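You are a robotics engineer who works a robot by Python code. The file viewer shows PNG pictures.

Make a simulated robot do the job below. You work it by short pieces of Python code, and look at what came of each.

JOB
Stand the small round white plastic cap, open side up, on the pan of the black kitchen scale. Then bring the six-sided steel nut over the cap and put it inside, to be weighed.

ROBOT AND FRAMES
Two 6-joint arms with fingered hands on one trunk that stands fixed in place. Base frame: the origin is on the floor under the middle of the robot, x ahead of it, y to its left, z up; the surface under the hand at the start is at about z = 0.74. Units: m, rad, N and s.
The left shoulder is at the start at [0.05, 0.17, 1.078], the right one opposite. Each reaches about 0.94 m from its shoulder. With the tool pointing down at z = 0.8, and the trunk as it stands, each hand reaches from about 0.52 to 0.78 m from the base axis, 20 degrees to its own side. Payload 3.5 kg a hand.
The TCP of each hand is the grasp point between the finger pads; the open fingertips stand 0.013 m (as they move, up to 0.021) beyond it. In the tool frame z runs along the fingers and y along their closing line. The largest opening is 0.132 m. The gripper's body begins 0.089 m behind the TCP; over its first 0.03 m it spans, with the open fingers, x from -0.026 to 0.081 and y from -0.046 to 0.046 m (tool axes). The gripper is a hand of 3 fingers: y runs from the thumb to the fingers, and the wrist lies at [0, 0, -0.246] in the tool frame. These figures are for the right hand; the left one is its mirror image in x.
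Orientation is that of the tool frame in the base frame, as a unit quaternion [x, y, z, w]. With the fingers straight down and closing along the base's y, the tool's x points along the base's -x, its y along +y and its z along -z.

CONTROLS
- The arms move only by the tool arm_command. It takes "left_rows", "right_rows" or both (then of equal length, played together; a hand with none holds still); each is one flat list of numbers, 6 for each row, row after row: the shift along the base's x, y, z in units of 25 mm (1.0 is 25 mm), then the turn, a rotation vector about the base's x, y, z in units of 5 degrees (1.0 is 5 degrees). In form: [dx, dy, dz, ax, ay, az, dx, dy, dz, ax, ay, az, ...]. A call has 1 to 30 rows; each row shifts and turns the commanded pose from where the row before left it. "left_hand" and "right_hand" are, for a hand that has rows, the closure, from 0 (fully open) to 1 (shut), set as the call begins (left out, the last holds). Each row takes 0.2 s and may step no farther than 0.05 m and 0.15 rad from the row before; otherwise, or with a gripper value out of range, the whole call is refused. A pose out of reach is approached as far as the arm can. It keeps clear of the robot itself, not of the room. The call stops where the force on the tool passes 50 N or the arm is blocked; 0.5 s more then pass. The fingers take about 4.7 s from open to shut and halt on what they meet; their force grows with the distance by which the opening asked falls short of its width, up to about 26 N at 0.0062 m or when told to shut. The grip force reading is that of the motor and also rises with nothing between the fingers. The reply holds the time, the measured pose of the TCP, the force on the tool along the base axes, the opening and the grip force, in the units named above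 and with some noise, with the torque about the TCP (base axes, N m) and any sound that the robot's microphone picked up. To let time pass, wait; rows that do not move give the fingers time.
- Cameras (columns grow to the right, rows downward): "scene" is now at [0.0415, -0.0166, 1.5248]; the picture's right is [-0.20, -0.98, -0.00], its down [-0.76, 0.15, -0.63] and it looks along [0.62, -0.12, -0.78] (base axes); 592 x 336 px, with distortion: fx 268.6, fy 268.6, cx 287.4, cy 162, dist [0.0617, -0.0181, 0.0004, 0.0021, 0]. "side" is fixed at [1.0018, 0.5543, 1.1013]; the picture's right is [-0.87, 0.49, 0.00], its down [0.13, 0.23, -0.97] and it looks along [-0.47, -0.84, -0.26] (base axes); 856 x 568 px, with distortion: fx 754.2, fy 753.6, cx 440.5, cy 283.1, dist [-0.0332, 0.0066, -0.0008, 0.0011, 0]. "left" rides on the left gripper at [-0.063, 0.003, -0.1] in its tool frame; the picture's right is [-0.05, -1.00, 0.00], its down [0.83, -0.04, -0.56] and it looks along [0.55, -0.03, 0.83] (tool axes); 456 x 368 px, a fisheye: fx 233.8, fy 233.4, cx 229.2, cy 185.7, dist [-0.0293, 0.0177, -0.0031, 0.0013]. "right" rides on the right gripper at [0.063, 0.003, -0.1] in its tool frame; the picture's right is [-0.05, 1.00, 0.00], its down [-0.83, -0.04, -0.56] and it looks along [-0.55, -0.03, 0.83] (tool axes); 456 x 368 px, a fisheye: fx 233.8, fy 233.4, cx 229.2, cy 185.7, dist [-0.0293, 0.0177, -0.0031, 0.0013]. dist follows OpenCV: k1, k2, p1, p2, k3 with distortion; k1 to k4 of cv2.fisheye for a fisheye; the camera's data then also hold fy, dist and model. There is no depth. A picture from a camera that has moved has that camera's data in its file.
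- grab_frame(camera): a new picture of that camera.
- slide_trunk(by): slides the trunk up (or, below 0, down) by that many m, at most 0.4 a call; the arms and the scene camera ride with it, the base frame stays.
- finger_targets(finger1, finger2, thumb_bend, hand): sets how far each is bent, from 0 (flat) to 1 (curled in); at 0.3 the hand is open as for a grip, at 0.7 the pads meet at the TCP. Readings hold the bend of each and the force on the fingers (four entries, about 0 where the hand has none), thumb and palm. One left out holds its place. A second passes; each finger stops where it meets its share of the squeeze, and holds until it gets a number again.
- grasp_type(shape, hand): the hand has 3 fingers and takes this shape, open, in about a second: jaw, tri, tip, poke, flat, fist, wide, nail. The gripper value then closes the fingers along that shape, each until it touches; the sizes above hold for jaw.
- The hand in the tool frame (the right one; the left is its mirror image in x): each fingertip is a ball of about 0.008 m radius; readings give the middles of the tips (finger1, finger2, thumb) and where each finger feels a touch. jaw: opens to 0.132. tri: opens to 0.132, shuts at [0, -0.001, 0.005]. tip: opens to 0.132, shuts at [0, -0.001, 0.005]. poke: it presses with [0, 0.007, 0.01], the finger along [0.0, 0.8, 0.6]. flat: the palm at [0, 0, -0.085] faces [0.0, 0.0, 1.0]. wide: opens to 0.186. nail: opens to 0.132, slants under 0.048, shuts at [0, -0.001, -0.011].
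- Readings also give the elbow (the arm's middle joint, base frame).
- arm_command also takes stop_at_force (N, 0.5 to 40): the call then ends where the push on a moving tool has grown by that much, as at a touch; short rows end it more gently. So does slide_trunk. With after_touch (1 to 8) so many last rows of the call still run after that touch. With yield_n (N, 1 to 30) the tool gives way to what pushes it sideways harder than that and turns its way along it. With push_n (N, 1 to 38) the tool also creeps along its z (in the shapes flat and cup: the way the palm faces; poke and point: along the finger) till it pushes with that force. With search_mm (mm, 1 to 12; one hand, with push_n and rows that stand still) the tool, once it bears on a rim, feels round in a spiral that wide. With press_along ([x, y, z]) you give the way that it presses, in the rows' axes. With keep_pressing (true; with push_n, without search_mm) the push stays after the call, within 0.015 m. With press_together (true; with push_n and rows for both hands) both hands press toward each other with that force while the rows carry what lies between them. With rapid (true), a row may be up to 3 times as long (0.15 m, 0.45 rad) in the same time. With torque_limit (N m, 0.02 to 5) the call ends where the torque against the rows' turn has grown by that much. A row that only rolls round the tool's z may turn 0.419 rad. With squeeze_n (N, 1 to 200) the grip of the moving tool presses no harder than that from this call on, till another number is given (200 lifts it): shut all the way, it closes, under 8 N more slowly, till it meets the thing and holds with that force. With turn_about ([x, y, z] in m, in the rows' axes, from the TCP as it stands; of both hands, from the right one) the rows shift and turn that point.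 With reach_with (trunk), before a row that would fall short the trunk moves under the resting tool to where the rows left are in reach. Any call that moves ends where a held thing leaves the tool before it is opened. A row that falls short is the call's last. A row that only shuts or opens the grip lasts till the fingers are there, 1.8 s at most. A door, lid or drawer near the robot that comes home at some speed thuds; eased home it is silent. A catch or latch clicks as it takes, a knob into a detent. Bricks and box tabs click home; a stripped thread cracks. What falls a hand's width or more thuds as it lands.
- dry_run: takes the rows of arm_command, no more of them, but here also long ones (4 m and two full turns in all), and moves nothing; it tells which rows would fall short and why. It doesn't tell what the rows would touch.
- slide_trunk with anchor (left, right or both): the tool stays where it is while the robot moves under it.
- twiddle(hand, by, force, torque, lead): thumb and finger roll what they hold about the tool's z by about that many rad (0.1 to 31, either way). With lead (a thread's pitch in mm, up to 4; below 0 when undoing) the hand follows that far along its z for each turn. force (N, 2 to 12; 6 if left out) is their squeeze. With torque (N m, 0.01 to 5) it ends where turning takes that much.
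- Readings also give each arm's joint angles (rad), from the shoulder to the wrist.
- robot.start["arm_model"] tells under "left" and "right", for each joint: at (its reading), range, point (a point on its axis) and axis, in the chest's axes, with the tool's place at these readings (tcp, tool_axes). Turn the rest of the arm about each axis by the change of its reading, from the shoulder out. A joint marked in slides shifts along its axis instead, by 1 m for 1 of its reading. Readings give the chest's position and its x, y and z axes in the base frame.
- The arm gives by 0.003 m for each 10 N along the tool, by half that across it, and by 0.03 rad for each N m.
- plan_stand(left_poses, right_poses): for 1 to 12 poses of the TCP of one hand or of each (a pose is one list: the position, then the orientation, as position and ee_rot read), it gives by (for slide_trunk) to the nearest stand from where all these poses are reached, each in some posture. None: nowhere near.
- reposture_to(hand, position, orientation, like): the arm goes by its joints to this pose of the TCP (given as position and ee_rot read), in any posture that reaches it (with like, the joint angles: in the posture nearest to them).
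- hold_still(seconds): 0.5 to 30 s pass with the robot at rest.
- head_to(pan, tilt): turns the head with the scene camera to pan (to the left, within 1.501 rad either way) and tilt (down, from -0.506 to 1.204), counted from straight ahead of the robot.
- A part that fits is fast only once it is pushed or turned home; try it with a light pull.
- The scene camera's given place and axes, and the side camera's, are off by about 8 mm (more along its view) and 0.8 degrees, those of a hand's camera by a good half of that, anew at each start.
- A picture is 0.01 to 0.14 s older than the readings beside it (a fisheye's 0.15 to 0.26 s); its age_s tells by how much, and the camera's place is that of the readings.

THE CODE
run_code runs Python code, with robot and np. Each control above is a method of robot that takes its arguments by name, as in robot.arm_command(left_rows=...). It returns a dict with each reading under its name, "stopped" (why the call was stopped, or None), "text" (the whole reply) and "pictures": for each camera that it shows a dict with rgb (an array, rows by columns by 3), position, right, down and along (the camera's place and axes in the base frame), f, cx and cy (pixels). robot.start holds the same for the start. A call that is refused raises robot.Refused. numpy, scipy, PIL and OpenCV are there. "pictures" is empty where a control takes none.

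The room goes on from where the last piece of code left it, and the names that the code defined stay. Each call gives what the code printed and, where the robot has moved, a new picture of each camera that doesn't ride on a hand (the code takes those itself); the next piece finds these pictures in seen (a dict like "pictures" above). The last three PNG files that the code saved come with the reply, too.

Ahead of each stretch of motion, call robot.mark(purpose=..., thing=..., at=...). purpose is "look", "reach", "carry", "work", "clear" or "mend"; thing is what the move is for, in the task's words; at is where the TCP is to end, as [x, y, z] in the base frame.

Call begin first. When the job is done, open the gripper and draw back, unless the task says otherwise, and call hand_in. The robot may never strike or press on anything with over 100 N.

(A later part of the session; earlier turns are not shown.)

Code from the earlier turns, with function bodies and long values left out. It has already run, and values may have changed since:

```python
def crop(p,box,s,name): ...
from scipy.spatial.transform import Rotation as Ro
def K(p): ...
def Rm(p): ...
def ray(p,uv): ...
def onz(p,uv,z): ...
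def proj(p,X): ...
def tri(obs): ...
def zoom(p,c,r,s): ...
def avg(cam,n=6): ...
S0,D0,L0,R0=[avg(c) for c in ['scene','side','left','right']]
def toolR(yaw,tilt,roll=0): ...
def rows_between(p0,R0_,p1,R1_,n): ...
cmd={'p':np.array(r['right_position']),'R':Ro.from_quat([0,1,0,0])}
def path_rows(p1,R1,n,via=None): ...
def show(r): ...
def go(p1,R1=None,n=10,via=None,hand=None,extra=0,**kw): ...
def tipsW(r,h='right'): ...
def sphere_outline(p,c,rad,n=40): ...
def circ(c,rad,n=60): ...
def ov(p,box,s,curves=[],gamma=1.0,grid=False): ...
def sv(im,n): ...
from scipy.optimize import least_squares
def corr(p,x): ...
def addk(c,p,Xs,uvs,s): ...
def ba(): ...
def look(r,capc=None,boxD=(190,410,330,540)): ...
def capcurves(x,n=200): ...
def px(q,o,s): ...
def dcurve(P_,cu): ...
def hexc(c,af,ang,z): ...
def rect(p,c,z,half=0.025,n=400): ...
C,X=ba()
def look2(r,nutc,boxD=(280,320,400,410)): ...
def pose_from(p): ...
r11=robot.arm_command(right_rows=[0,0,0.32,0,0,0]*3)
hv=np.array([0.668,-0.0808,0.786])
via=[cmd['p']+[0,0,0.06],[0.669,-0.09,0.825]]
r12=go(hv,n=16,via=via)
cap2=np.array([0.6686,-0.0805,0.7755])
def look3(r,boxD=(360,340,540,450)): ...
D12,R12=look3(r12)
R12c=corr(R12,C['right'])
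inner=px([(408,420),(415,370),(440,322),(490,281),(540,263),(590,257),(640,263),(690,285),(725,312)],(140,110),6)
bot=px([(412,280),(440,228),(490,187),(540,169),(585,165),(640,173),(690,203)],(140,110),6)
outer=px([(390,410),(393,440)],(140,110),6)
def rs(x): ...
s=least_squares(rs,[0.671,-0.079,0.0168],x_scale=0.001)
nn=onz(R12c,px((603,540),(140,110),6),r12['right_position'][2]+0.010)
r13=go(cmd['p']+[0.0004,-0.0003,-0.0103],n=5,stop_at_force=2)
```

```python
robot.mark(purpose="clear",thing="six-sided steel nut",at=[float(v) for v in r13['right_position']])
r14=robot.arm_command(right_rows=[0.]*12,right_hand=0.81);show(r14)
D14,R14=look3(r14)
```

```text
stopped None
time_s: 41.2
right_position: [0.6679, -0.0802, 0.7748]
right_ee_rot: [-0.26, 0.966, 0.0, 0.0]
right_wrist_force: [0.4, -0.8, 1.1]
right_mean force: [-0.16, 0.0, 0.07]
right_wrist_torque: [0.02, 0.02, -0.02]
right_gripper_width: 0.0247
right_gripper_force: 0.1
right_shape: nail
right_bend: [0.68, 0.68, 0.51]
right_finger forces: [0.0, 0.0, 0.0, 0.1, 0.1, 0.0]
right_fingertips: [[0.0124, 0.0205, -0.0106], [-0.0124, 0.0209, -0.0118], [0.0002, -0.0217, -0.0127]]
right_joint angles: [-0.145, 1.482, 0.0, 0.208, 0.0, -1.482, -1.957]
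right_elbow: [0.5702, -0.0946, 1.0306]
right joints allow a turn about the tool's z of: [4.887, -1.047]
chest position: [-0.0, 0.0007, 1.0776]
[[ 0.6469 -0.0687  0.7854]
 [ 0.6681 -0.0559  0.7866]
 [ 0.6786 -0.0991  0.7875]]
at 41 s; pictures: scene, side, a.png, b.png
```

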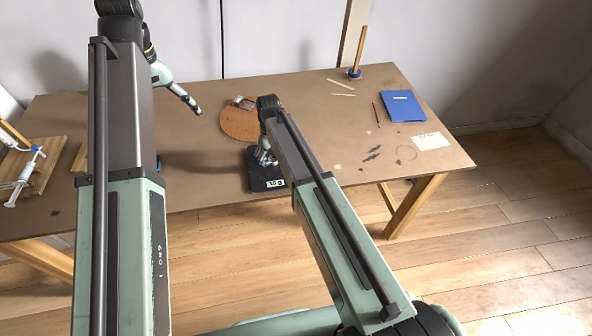

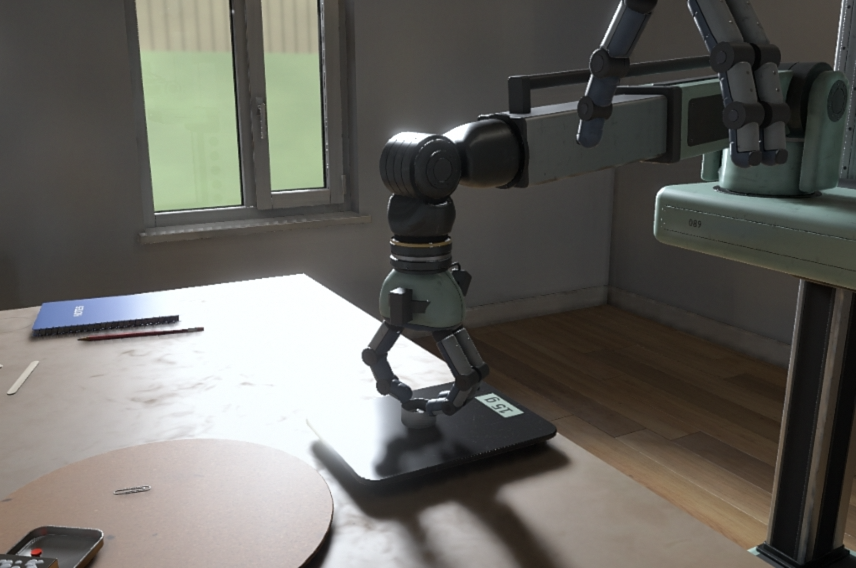

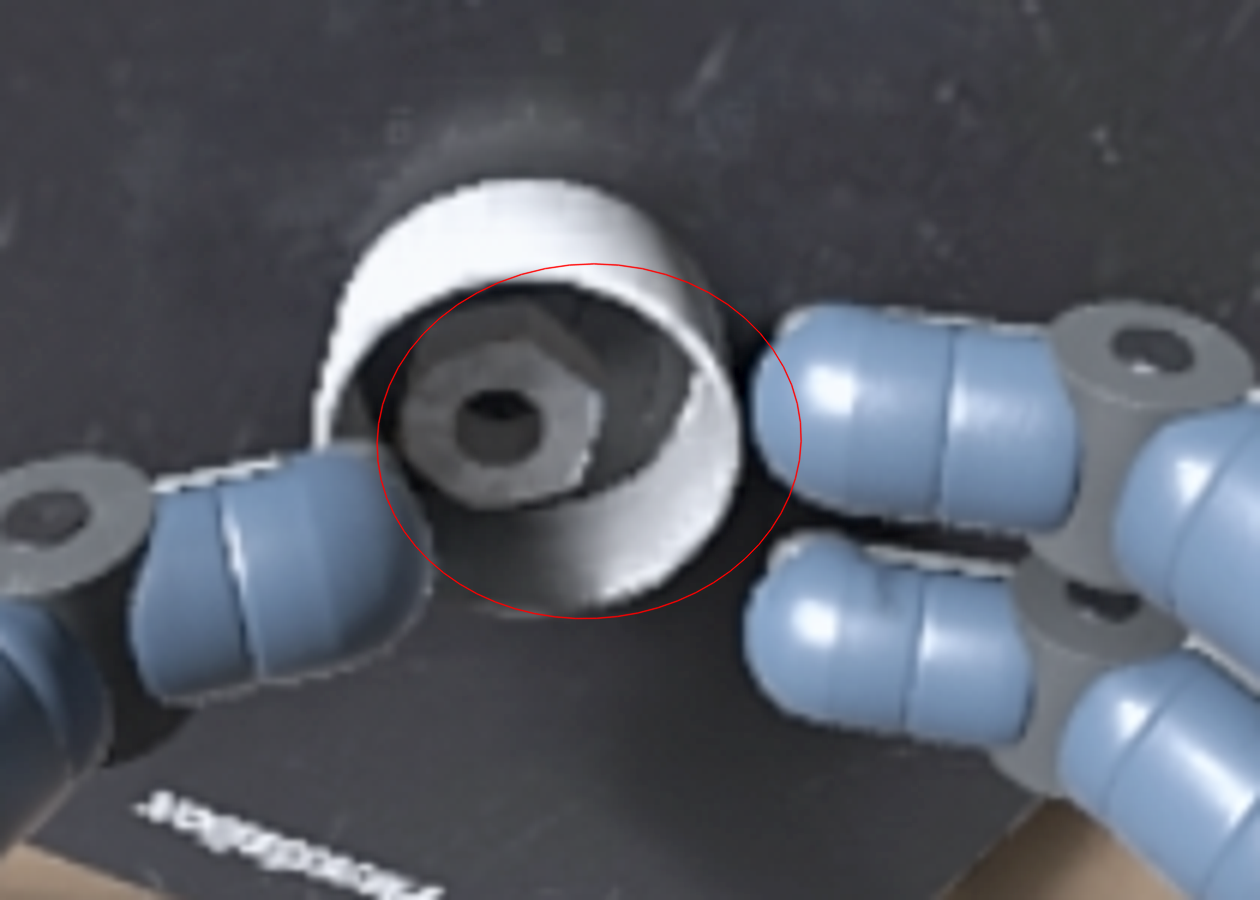

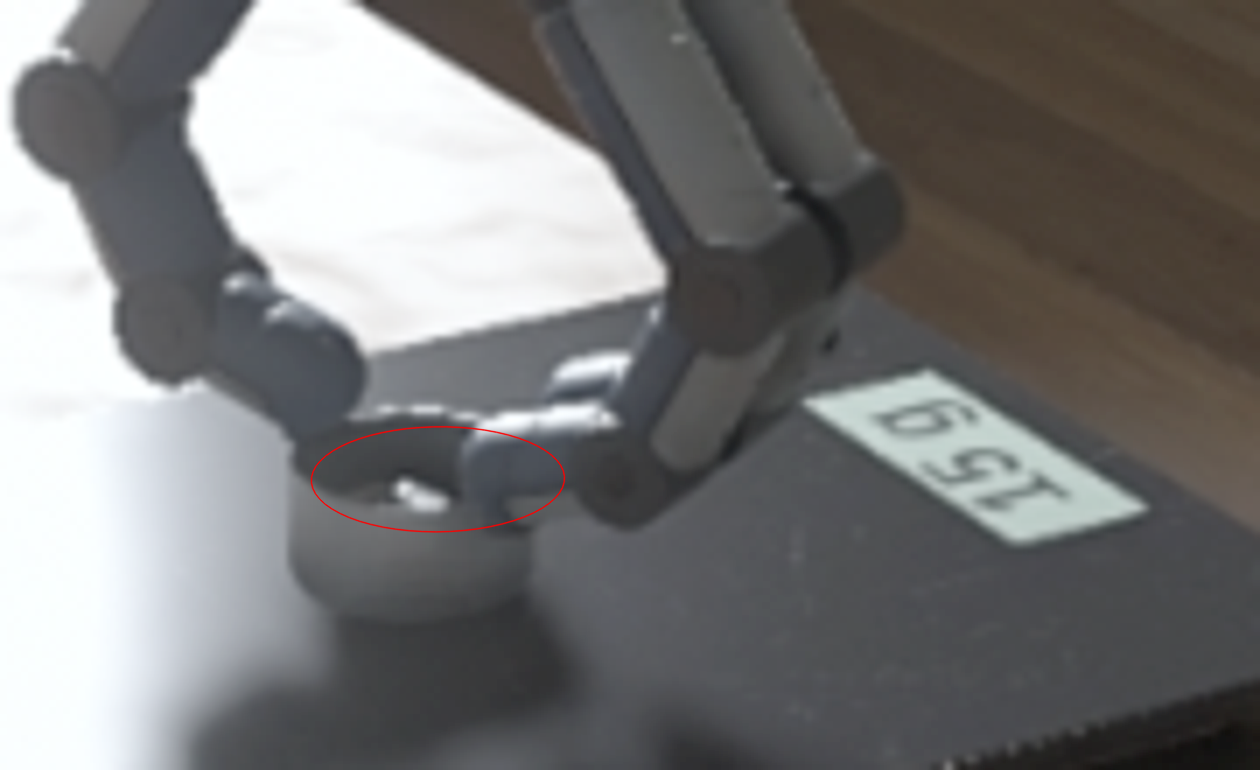

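```python
robot.mark(purpose="clear",thing="six-sided steel nut",at=[0.60,-0.24,0.94])
r15=go(cmd['p']+[0,0,0.03],n=3)
r15=go([0.60,-0.24,0.94],n=16,via=[cmd['p']+[0,0,0.09]],hand=0.0)
D15,S15,R15=[avg(c) for c in ['side','scene','right']]
sv(np.hstack([ov(S0,(200,70,360,210),4),ov(S15,(200,70,360,210),4)]),'a.png')
sv(ov(D15,(360,360,540,450),7,gamma=0.7),'b.png')
crop(R15,(0,0,456,368),2,'c.png')
```

```text
stopped None
time_s: 42.4
right_position: [0.6691, -0.0816, 0.8031]
right_ee_rot: [-0.26, 0.966, 0.0, 0.0]
right_wrist_force: [0.0, 0.8, 0.4]
right_wrist_torque: [-0.01, 0.01, 0.0]
right_gripper_width: 0.0251
right_gripper_force: 0.0
right_shape: nail
right_bend: [0.68, 0.68, 0.51]
right_finger forces: [0.0, 0.0, 0.0, 0.1, 0.0, 0.0]
right_fingertips: [[0.0124, 0.0205, -0.0106], [-0.0124, 0.0209, -0.0118], [0.0002, -0.0217, -0.0127]]
right_joint angles: [-0.141, 1.527, 0.0, 0.206, 0.0, -1.527, -1.958]
right_elbow: [0.5713, -0.0945, 1.0527]
right joints allow a turn about the tool's z of: [4.887, -1.047]
chest position: [-0.0, 0.0007, 1.0776]
stopped None
time_s: 45.9
right_position: [0.6008, -0.2391, 0.938]
right_ee_rot: [-0.26, 0.966, 0.0, 0.001]
right_wrist_force: [-0.1, -0.3, -0.3]
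right_wrist_torque: [-0.03, 0.05, -0.02]
right_gripper_width: 0.132
right_gripper_force: 0.1
right_shape: nail
right_bend: [0.3, 0.3, 0.3]
right_finger forces: [0.0, 0.0, 0.0, 0.1, 0.0, 0.1]
right_fingertips: [[0.0123, 0.0745, 0.0062], [-0.0119, 0.0744, 0.0061], [0.0001, -0.0747, 0.0037]]
right_joint angles: [0.126, 1.763, 0.0, 0.145, 0.0, -1.763, -2.225]
right_elbow: [0.5018, -0.2272, 1.1657]
right joints allow a turn about the tool's z of: [5.236, -0.698]
chest position: [-0.0001, 0.0005, 1.0776]
at 46 s; pictures: scene, side, a.png, b.png, c.png
```

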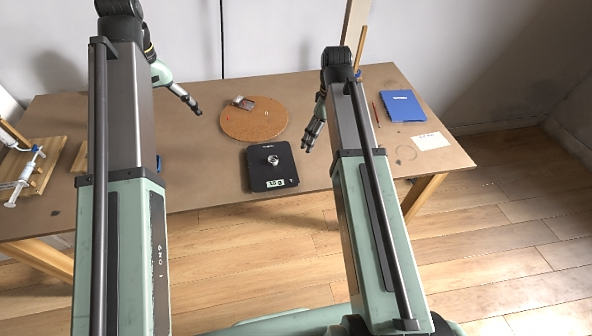

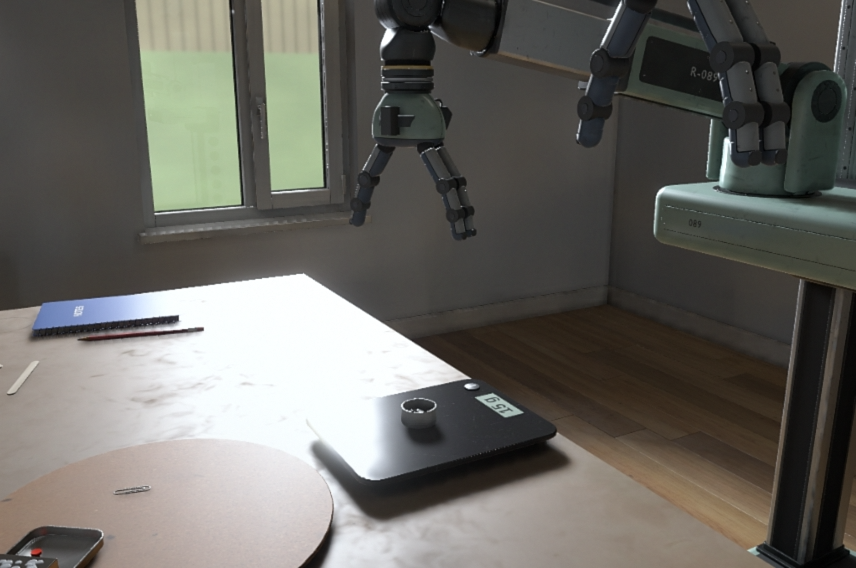

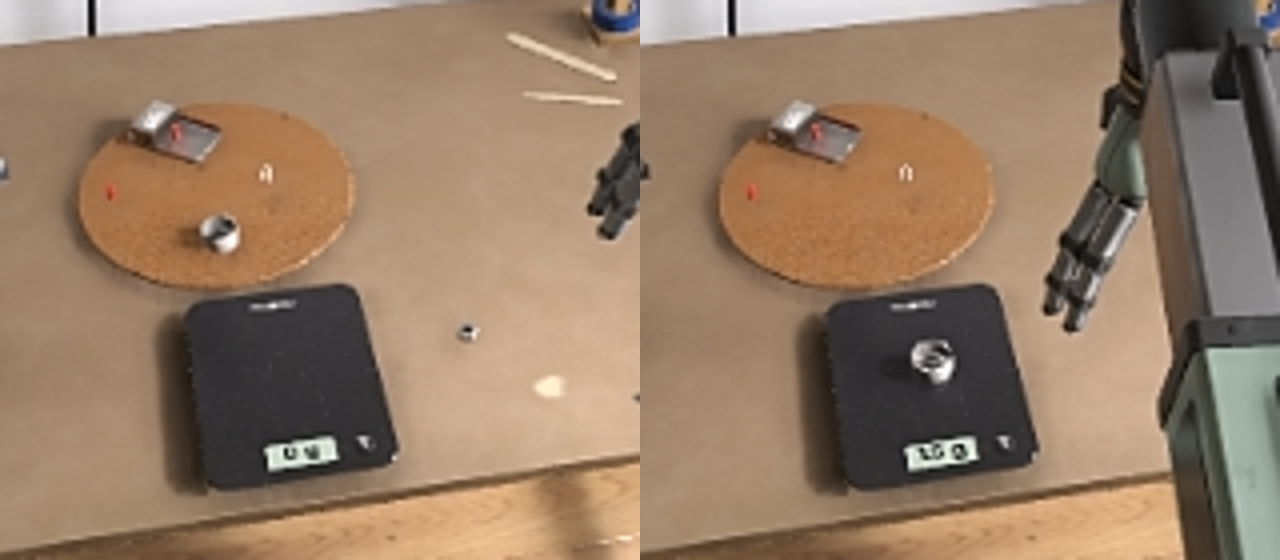

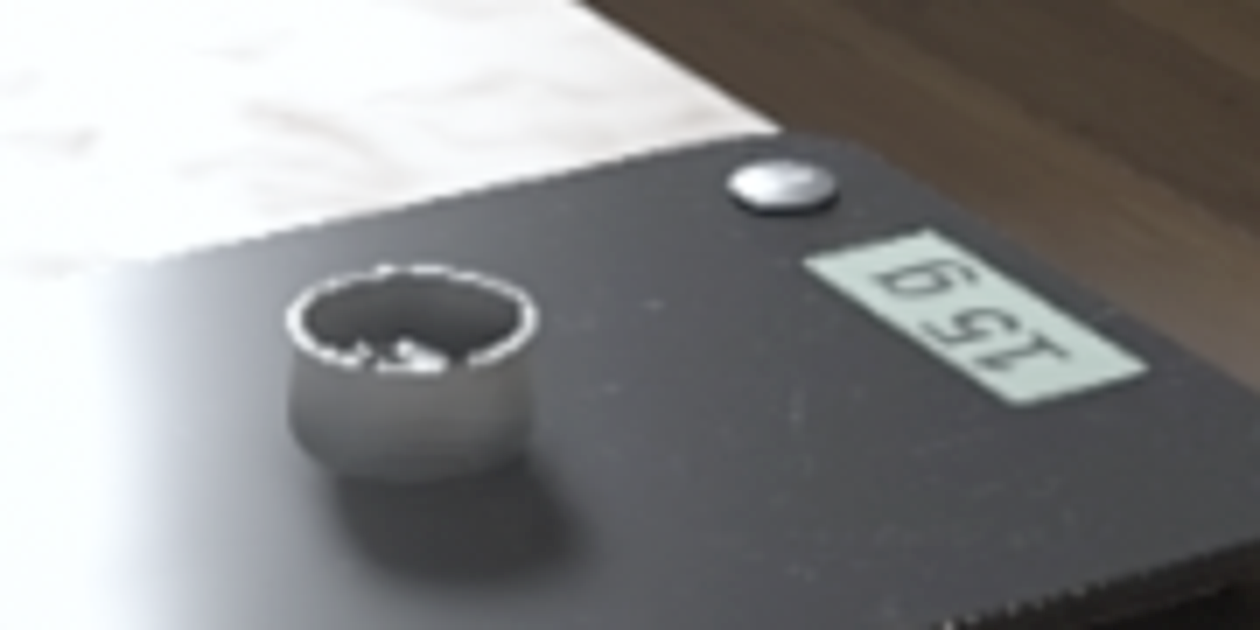

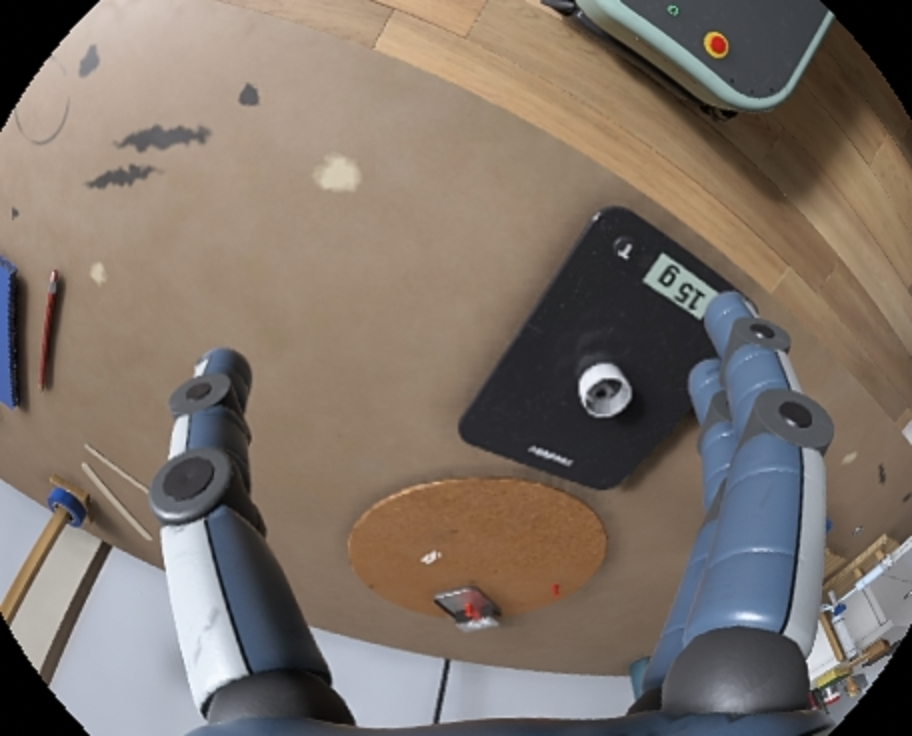

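Request:
hand_in()

```text
Handed in.
```

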